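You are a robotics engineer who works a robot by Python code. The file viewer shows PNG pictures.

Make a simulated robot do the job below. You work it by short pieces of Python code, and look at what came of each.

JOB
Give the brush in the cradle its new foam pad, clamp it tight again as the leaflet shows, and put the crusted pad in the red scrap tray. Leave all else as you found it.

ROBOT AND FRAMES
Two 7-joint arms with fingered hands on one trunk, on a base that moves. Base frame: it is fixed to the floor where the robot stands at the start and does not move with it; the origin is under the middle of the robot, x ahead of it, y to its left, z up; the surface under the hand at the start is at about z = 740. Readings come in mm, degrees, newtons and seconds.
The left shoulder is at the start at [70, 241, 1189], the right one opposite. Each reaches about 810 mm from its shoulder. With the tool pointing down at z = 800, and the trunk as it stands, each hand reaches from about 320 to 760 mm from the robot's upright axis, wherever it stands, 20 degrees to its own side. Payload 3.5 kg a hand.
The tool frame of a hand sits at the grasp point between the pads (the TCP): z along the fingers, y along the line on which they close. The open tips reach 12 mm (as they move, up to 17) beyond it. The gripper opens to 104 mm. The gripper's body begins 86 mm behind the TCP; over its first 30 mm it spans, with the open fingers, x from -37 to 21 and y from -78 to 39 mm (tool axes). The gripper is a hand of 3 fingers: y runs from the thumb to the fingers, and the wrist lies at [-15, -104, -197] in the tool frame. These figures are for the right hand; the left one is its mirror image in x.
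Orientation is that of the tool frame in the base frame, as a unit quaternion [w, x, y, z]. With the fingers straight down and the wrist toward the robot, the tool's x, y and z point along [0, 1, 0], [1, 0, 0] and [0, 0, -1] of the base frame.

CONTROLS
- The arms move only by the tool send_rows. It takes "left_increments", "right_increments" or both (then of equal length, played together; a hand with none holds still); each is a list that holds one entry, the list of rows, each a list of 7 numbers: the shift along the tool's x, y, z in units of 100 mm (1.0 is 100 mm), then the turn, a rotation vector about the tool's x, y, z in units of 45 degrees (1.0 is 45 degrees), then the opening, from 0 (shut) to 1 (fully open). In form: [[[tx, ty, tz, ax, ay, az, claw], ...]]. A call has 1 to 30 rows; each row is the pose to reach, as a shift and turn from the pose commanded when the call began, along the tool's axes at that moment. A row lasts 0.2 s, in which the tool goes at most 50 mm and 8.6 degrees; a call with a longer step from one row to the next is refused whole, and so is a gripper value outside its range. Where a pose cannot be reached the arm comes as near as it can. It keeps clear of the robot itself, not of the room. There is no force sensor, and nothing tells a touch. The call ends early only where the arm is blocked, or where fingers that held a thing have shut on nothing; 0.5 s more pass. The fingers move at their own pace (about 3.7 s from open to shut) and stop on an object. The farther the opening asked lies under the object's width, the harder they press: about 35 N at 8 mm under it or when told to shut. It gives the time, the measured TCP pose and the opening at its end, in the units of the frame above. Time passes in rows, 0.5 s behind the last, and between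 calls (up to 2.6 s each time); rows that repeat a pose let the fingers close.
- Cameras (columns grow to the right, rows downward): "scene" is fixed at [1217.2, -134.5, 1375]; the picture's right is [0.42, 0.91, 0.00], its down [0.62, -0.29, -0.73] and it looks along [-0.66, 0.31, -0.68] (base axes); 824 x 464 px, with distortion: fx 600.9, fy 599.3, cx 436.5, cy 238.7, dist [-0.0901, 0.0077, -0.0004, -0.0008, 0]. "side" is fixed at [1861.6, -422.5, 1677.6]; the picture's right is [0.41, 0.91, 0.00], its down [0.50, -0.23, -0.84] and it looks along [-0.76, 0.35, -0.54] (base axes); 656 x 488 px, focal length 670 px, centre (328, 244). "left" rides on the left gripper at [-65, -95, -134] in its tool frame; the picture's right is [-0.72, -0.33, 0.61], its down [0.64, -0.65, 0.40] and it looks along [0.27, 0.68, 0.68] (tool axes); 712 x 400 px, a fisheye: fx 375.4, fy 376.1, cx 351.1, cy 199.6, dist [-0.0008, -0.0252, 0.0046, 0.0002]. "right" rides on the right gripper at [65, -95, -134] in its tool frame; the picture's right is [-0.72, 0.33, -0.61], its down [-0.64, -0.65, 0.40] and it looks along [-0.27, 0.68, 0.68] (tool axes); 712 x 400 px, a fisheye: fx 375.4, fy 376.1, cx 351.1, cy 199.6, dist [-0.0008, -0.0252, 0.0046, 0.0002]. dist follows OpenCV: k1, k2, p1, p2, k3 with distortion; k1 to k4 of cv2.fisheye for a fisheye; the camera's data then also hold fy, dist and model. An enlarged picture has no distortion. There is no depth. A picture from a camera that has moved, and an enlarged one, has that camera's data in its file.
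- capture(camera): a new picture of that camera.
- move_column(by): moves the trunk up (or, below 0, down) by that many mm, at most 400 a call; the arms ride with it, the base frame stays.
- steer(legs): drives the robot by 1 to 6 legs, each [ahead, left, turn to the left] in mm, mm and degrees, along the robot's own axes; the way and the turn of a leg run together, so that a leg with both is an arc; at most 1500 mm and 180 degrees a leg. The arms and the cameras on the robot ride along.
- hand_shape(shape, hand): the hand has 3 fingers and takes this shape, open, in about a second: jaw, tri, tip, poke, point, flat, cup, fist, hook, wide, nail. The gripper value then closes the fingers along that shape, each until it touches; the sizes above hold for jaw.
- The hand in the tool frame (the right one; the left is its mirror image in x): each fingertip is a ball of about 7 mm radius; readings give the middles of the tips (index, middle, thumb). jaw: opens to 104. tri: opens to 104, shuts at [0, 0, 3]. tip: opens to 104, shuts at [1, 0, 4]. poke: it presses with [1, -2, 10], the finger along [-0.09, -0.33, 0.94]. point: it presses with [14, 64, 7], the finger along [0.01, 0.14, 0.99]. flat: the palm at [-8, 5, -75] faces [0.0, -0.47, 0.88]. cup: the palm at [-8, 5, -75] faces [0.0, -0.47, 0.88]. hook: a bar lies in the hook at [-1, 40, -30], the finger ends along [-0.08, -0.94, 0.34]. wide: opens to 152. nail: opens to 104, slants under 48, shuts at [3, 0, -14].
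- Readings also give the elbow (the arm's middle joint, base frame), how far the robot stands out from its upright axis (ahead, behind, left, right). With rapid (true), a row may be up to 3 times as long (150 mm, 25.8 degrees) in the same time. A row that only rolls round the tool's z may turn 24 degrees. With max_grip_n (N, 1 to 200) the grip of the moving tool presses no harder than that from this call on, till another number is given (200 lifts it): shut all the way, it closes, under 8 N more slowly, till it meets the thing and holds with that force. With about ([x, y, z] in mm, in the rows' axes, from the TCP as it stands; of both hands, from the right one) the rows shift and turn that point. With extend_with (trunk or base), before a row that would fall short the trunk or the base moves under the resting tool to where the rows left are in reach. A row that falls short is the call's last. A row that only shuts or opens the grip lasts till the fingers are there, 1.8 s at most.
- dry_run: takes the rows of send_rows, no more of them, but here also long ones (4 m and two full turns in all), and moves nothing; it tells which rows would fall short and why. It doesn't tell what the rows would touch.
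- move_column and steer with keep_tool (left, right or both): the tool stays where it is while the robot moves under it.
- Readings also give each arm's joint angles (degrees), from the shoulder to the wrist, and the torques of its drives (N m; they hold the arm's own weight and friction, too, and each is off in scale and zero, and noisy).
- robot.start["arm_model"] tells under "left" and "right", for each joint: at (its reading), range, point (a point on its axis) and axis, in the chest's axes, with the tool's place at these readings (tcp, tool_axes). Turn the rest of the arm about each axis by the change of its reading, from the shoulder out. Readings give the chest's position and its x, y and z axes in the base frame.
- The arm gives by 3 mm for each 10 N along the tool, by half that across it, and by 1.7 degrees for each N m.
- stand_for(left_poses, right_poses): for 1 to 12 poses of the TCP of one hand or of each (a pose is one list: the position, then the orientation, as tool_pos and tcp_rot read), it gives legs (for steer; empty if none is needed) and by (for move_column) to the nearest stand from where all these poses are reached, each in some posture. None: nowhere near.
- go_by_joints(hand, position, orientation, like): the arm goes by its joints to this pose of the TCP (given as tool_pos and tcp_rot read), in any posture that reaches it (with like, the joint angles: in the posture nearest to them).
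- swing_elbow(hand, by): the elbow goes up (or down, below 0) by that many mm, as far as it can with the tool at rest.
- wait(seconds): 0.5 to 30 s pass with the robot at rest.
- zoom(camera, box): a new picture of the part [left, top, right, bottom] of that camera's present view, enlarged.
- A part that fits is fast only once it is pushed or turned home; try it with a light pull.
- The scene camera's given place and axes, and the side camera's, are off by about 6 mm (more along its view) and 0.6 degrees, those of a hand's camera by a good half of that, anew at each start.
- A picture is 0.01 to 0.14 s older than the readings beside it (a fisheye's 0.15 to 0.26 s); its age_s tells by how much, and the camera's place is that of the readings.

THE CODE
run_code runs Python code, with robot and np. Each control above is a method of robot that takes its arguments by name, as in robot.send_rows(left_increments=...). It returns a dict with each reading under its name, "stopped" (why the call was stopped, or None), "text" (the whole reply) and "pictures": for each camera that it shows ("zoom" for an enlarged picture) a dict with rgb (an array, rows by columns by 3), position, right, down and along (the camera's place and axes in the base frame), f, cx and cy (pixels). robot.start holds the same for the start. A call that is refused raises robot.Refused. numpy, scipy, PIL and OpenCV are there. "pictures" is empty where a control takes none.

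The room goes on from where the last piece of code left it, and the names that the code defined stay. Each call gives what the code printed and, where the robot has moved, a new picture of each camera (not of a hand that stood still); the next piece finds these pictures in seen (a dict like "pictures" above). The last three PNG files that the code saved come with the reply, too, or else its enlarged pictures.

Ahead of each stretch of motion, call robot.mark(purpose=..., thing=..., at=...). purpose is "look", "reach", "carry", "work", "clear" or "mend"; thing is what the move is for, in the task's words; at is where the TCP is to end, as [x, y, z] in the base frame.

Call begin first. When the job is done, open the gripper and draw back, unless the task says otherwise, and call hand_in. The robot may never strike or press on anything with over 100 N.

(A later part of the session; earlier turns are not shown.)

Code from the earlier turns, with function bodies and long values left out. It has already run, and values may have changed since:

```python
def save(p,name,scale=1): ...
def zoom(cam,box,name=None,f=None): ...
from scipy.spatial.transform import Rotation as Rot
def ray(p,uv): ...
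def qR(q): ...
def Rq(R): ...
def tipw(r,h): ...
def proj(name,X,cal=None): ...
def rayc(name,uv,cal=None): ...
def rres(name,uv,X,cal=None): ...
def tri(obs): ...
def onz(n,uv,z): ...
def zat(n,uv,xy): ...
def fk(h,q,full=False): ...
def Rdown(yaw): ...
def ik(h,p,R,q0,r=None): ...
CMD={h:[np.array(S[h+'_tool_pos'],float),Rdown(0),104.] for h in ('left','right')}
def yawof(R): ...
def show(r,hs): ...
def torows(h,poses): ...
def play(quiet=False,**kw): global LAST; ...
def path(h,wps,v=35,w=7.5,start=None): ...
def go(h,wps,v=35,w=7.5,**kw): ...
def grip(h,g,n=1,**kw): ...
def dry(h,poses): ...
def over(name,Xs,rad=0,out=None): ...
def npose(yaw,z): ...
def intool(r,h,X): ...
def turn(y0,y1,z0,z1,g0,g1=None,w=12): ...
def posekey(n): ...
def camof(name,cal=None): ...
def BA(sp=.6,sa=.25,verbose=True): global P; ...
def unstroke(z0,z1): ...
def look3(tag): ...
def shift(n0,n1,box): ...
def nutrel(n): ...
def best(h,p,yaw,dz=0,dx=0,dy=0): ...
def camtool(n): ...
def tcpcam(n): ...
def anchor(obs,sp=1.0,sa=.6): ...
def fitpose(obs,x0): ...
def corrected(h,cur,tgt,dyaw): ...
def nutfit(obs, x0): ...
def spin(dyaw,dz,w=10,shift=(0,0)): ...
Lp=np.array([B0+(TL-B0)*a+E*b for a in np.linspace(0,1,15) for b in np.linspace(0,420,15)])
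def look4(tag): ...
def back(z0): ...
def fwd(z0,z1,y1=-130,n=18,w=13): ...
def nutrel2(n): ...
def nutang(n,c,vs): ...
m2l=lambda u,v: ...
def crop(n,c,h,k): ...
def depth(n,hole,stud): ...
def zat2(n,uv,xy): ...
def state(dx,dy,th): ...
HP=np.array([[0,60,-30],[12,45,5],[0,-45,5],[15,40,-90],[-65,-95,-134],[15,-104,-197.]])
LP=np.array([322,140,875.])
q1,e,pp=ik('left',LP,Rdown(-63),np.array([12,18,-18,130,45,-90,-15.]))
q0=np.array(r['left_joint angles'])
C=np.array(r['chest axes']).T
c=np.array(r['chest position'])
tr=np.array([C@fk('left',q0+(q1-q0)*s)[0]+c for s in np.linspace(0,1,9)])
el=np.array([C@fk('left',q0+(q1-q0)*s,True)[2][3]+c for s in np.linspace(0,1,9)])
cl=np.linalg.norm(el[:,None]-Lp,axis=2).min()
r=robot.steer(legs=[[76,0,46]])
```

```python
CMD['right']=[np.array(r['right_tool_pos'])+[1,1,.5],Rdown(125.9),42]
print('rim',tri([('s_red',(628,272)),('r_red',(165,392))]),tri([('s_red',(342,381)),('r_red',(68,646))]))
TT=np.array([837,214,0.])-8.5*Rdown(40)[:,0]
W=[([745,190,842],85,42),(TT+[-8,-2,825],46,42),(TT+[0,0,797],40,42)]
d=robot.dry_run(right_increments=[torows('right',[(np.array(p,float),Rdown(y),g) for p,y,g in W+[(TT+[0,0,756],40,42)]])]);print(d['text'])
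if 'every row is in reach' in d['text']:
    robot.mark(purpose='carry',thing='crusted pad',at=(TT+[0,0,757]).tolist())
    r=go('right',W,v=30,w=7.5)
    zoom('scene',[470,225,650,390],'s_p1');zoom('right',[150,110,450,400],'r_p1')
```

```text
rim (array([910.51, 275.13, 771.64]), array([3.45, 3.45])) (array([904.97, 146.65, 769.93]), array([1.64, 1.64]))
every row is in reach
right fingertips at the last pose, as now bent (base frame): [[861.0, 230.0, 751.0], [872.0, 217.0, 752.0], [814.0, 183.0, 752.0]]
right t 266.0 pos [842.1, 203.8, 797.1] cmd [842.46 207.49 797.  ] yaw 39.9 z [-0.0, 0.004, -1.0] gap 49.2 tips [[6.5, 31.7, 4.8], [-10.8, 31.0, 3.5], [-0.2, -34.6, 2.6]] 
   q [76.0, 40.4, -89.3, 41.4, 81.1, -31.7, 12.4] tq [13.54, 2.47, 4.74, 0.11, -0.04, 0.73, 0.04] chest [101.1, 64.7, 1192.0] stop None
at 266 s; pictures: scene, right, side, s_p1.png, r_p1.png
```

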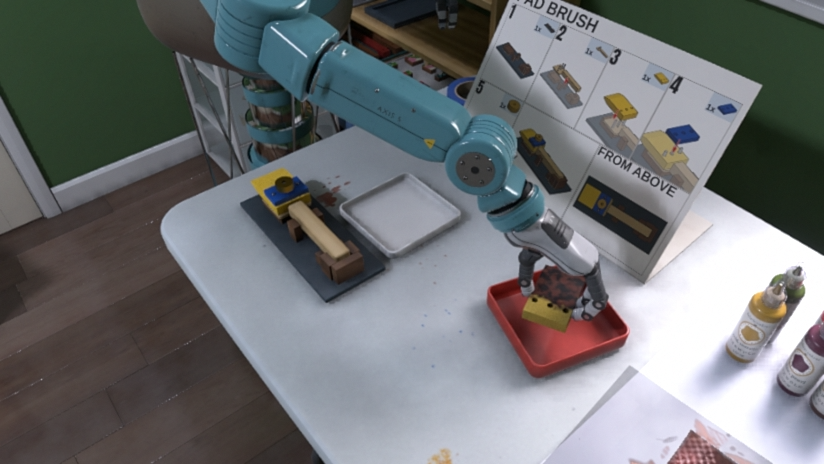

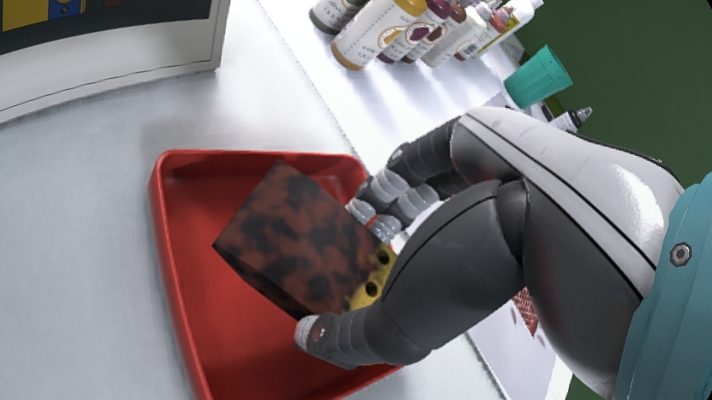

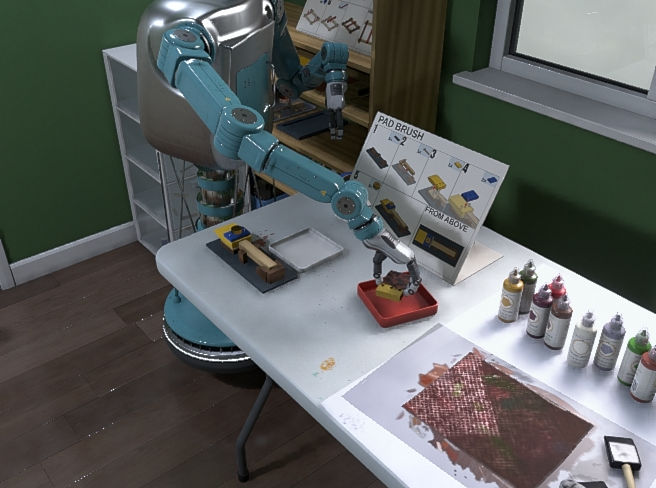

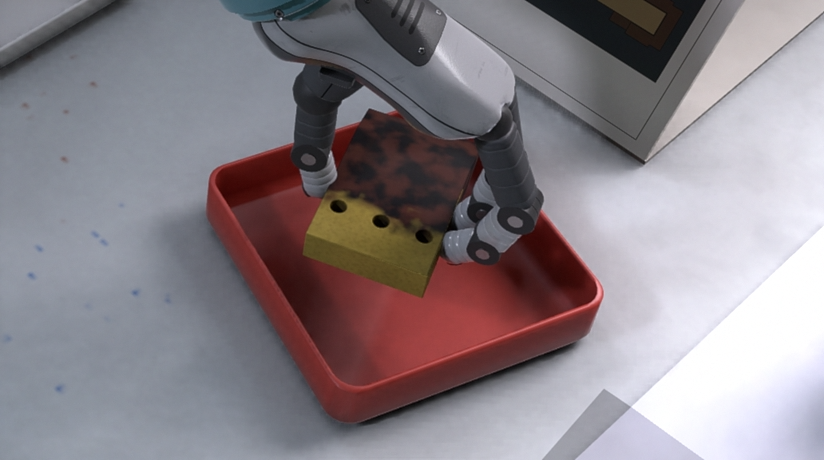

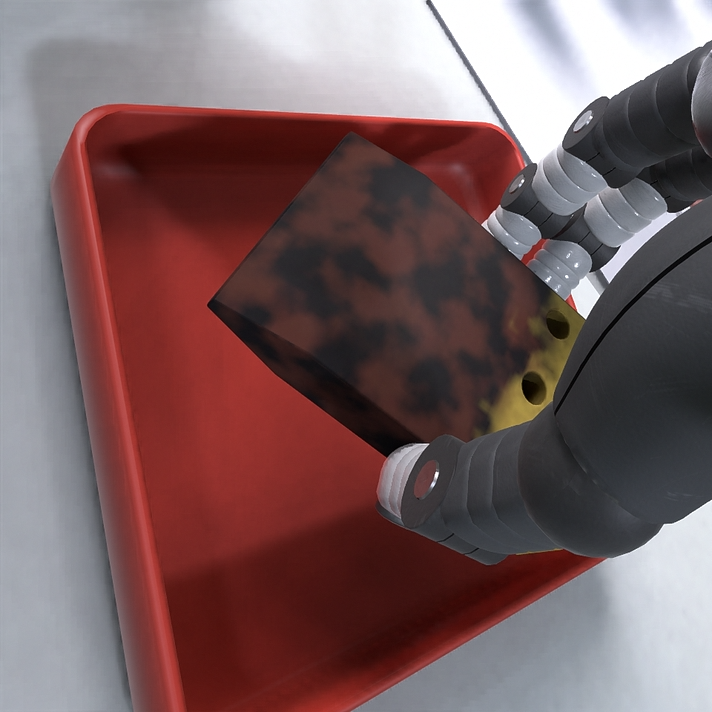

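```python
anchor([('r_p1',(95,112),onz('s_red',(445,50),770.5)),('r_p1',(506,131),onz('s_red',(627,270),770.5))],sp=2)
H,e=tri([('s_p1',(381,221)),('r_p1',(533.5,388))]);T,e2=tri([('s_p1',(371,108)),('r_p1',(209,303))]);print(H,e,T,e2)
cs=np.array([T,onz('s_p1',(305,234),H[2]),onz('s_p1',(426,278),H[2]),onz('r_p1',(352,130),T[2])]);print(cs)
print([onz('s_red',uv,770.5) for uv in [(186,130),(445,50),(627,270),(342,381)]])
if cs[:,0].min()>779 and cs[:,0].max()<899 and cs[:,1].min()>155 and cs[:,1].max()<274:
    zt=797-(H[2]-16-743.3);print(zt)
    r=go('right',[(TT+[0,2,zt],40,42)],v=8)
zoom('scene',[470,225,650,390],'s_p2');zoom('right',[150,110,450,400],'r_p2')
```

```text
anchor [-3.99 -0.52  0.95  0.06 -1.01  1.43] [0.16, 0.13]
[849.02 194.01 799.69] [0.53 0.53] [781.75 230.87 791.84] [2.14 2.14]
[[781.75 230.87 791.84]
 [841.47 159.51 799.69]
 [884.37 195.09 799.69]
 [826.41 267.53 791.84]]
[array([769.26, 154.42, 770.5 ]), array([774.98, 282.88, 770.5 ]), array([907.4 , 280.34, 770.5 ]), array([904.97, 148.19, 770.5 ])]
756.6110307617046
right t 268.2 pos [839.8, 207.6, 757.4] cmd [842.46 209.49 756.61] yaw 39.9 z [0.004, 0.003, -1.0] gap 49.2 tips [[6.5, 31.7, 4.8], [-10.8, 31.0, 3.5], [-0.2, -34.6, 2.6]] 
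   q [70.9, 31.6, -83.3, 25.2, 88.7, -28.8, -2.4] tq [12.91, 2.57, 2.97, 0.15, 0.05, 0.31, -0.02] chest [100.9, 64.6, 1192.1] stop None
at 268 s; pictures: scene, right, side, s_p2.png, r_p2.png
```

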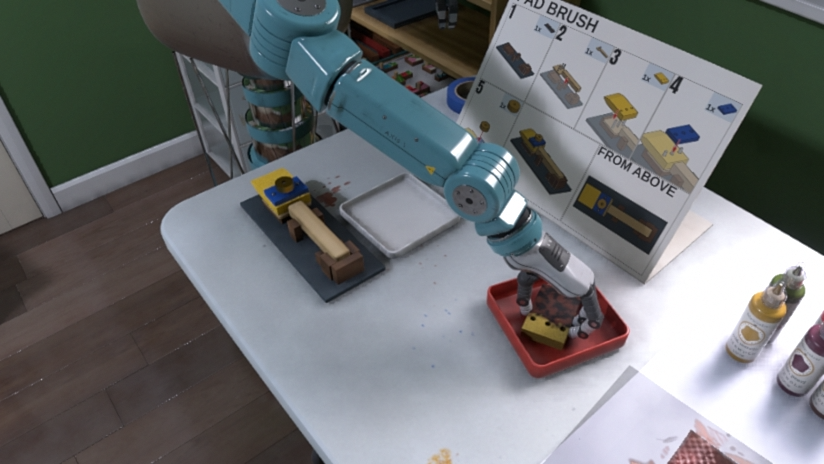

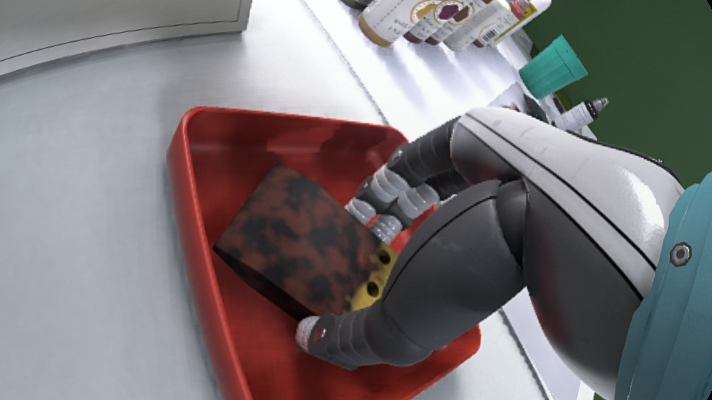

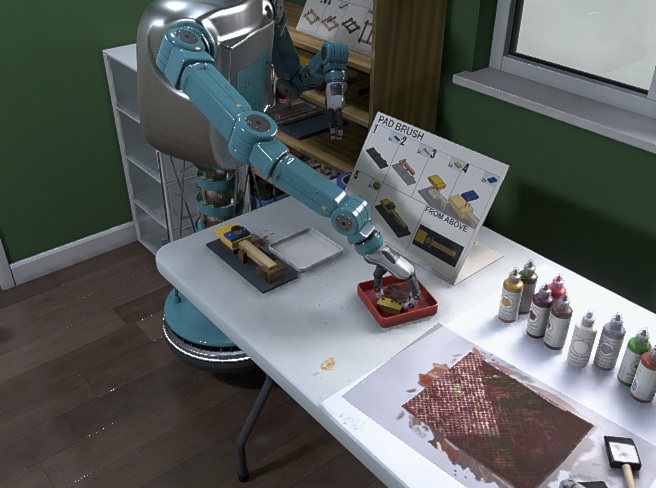

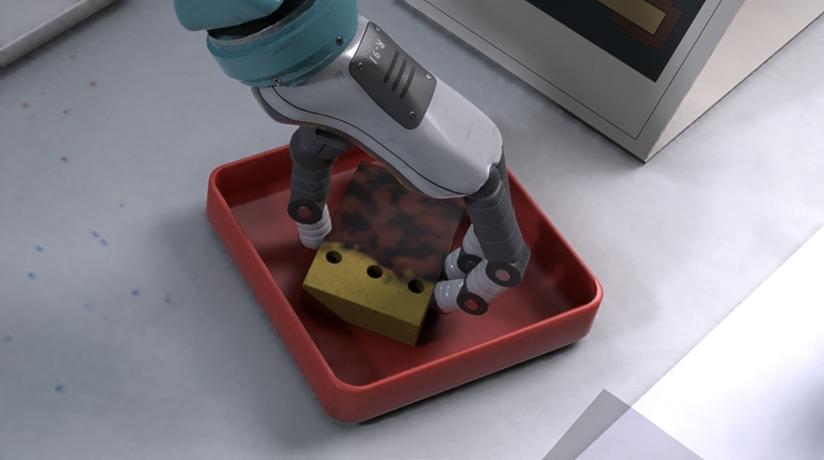

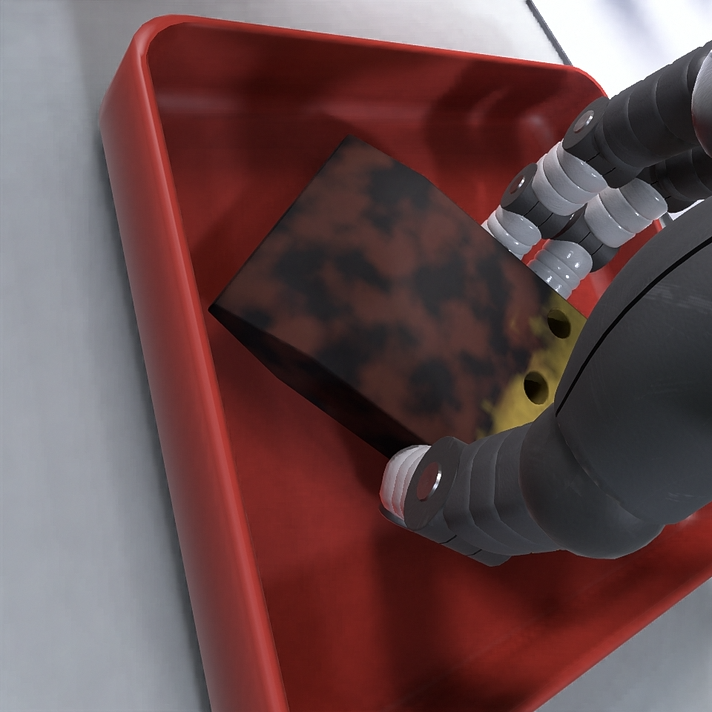

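```python
robot.mark(purpose='clear',thing='crusted pad',at=[680,90,920])
p,Q,g=CMD['right']
rows=[(p,Q,70)]+path('right',[(p+[0,0,45],None,72),(p+[-25,-15,95],41,85),([680,90,920],48,104)],v=28,start=[p,Q,70])
CMD['left']=[np.array(r['left_tool_pos']),qR(r['left_tcp_rot']),56]
r=play(right=rows,left=[(CMD['left'][0],CMD['left'][1],56)]+[(CMD['left'][0],CMD['left'][1],104)])
zoom('side',[185,205,345,305],'d_end');zoom('scene',[470,245,650,390],'s_end');zoom('scene',[230,160,400,310],'s_end2')
print(shift('s_red','s_end',(160,270,640,420)))
```

```text
left t 272.3 pos [190.3, 357.3, 874.6] cmd [190.2 357.3 874.7] yaw -17.1 z [-0.001, 0.002, -1.0] gap 97.1 tips [[-5.8, 58.4, 3.0], [11.2, 58.6, 3.8], [0.2, -59.0, 1.3]] 
   q [8.0, 28.9, -14.8, 141.2, 49.3, -92.4, -17.8] tq [4.59, 2.85, 1.79, 3.64, 0.23, 0.5, 0.11] chest [100.9, 64.5, 1192.8] stop None
right t 272.3 pos [678.9, 87.9, 917.7] cmd [680.  90. 920.] yaw 47.7 z [0.006, 0.004, -1.0] gap 99.6 tips [[6.4, 59.4, 2.7], [-11.3, 59.0, 3.7], [-0.4, -59.2, 0.6]] 
   q [85.7, 85.5, -92.1, 117.3, 57.7, -47.3, 42.8] tq [6.69, 1.6, 8.77, 0.4, -0.1, 0.41, -0.03] chest [100.9, 64.5, 1192.8] stop None
(0, 0, 0.89)
at 274 s; pictures: scene, right, left, side, d_end.png, s_end.png, s_end2.png
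```

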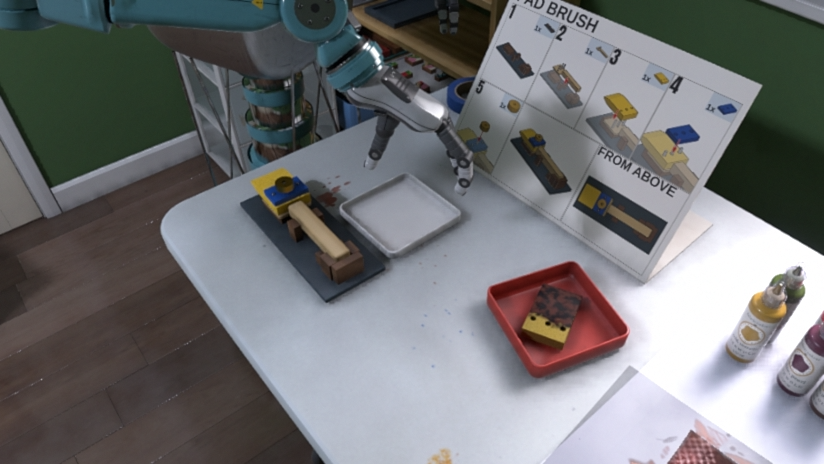

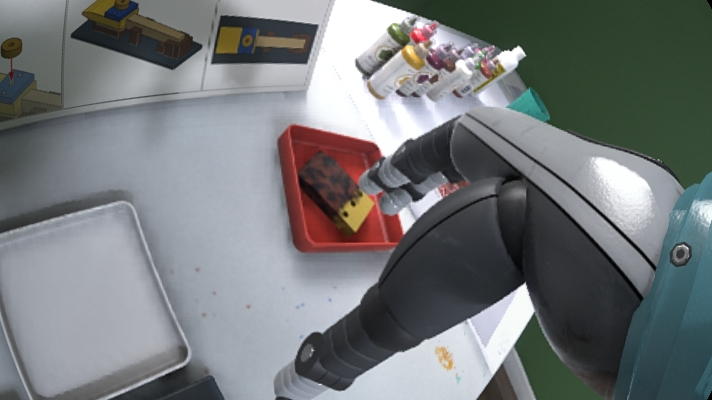

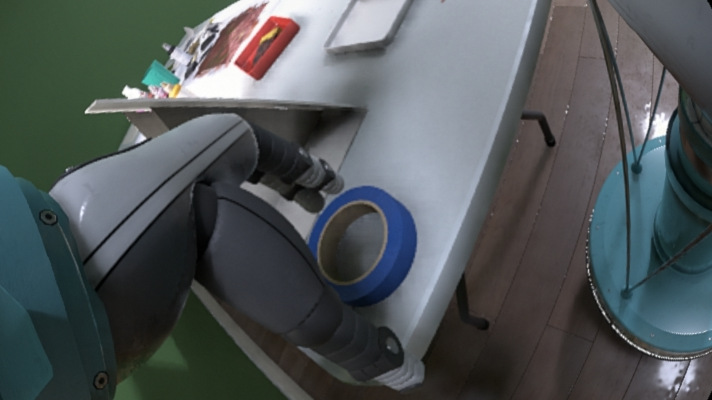

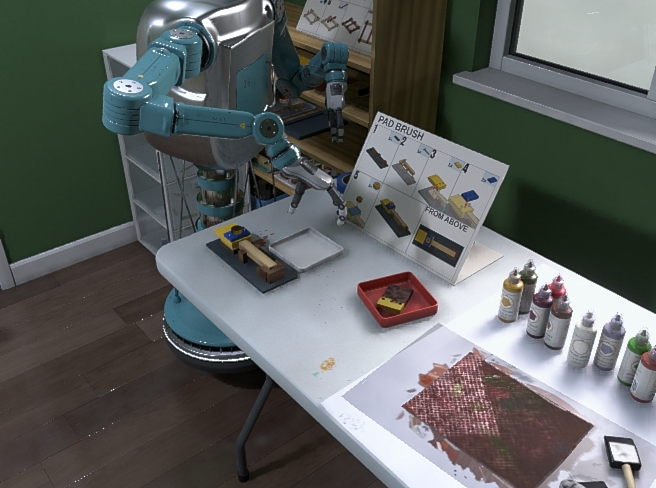

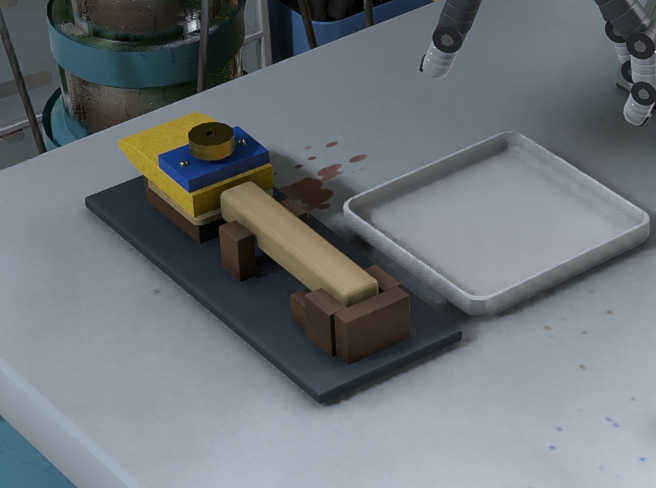

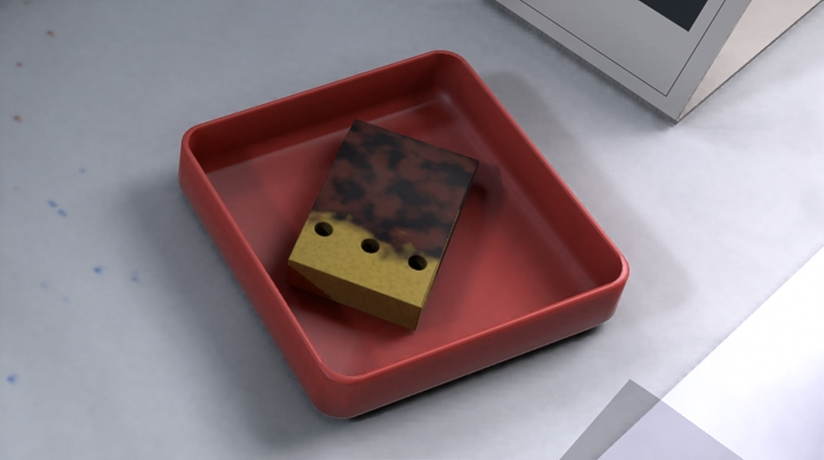

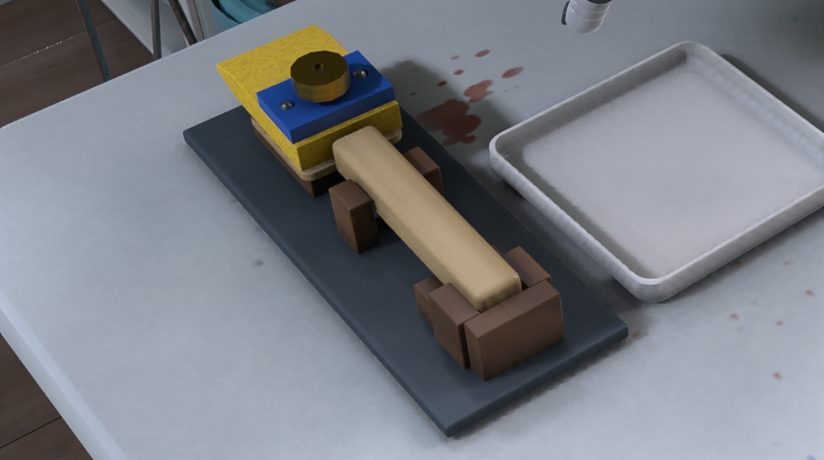

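Request:
hand_in()

```text
Handed in.
```

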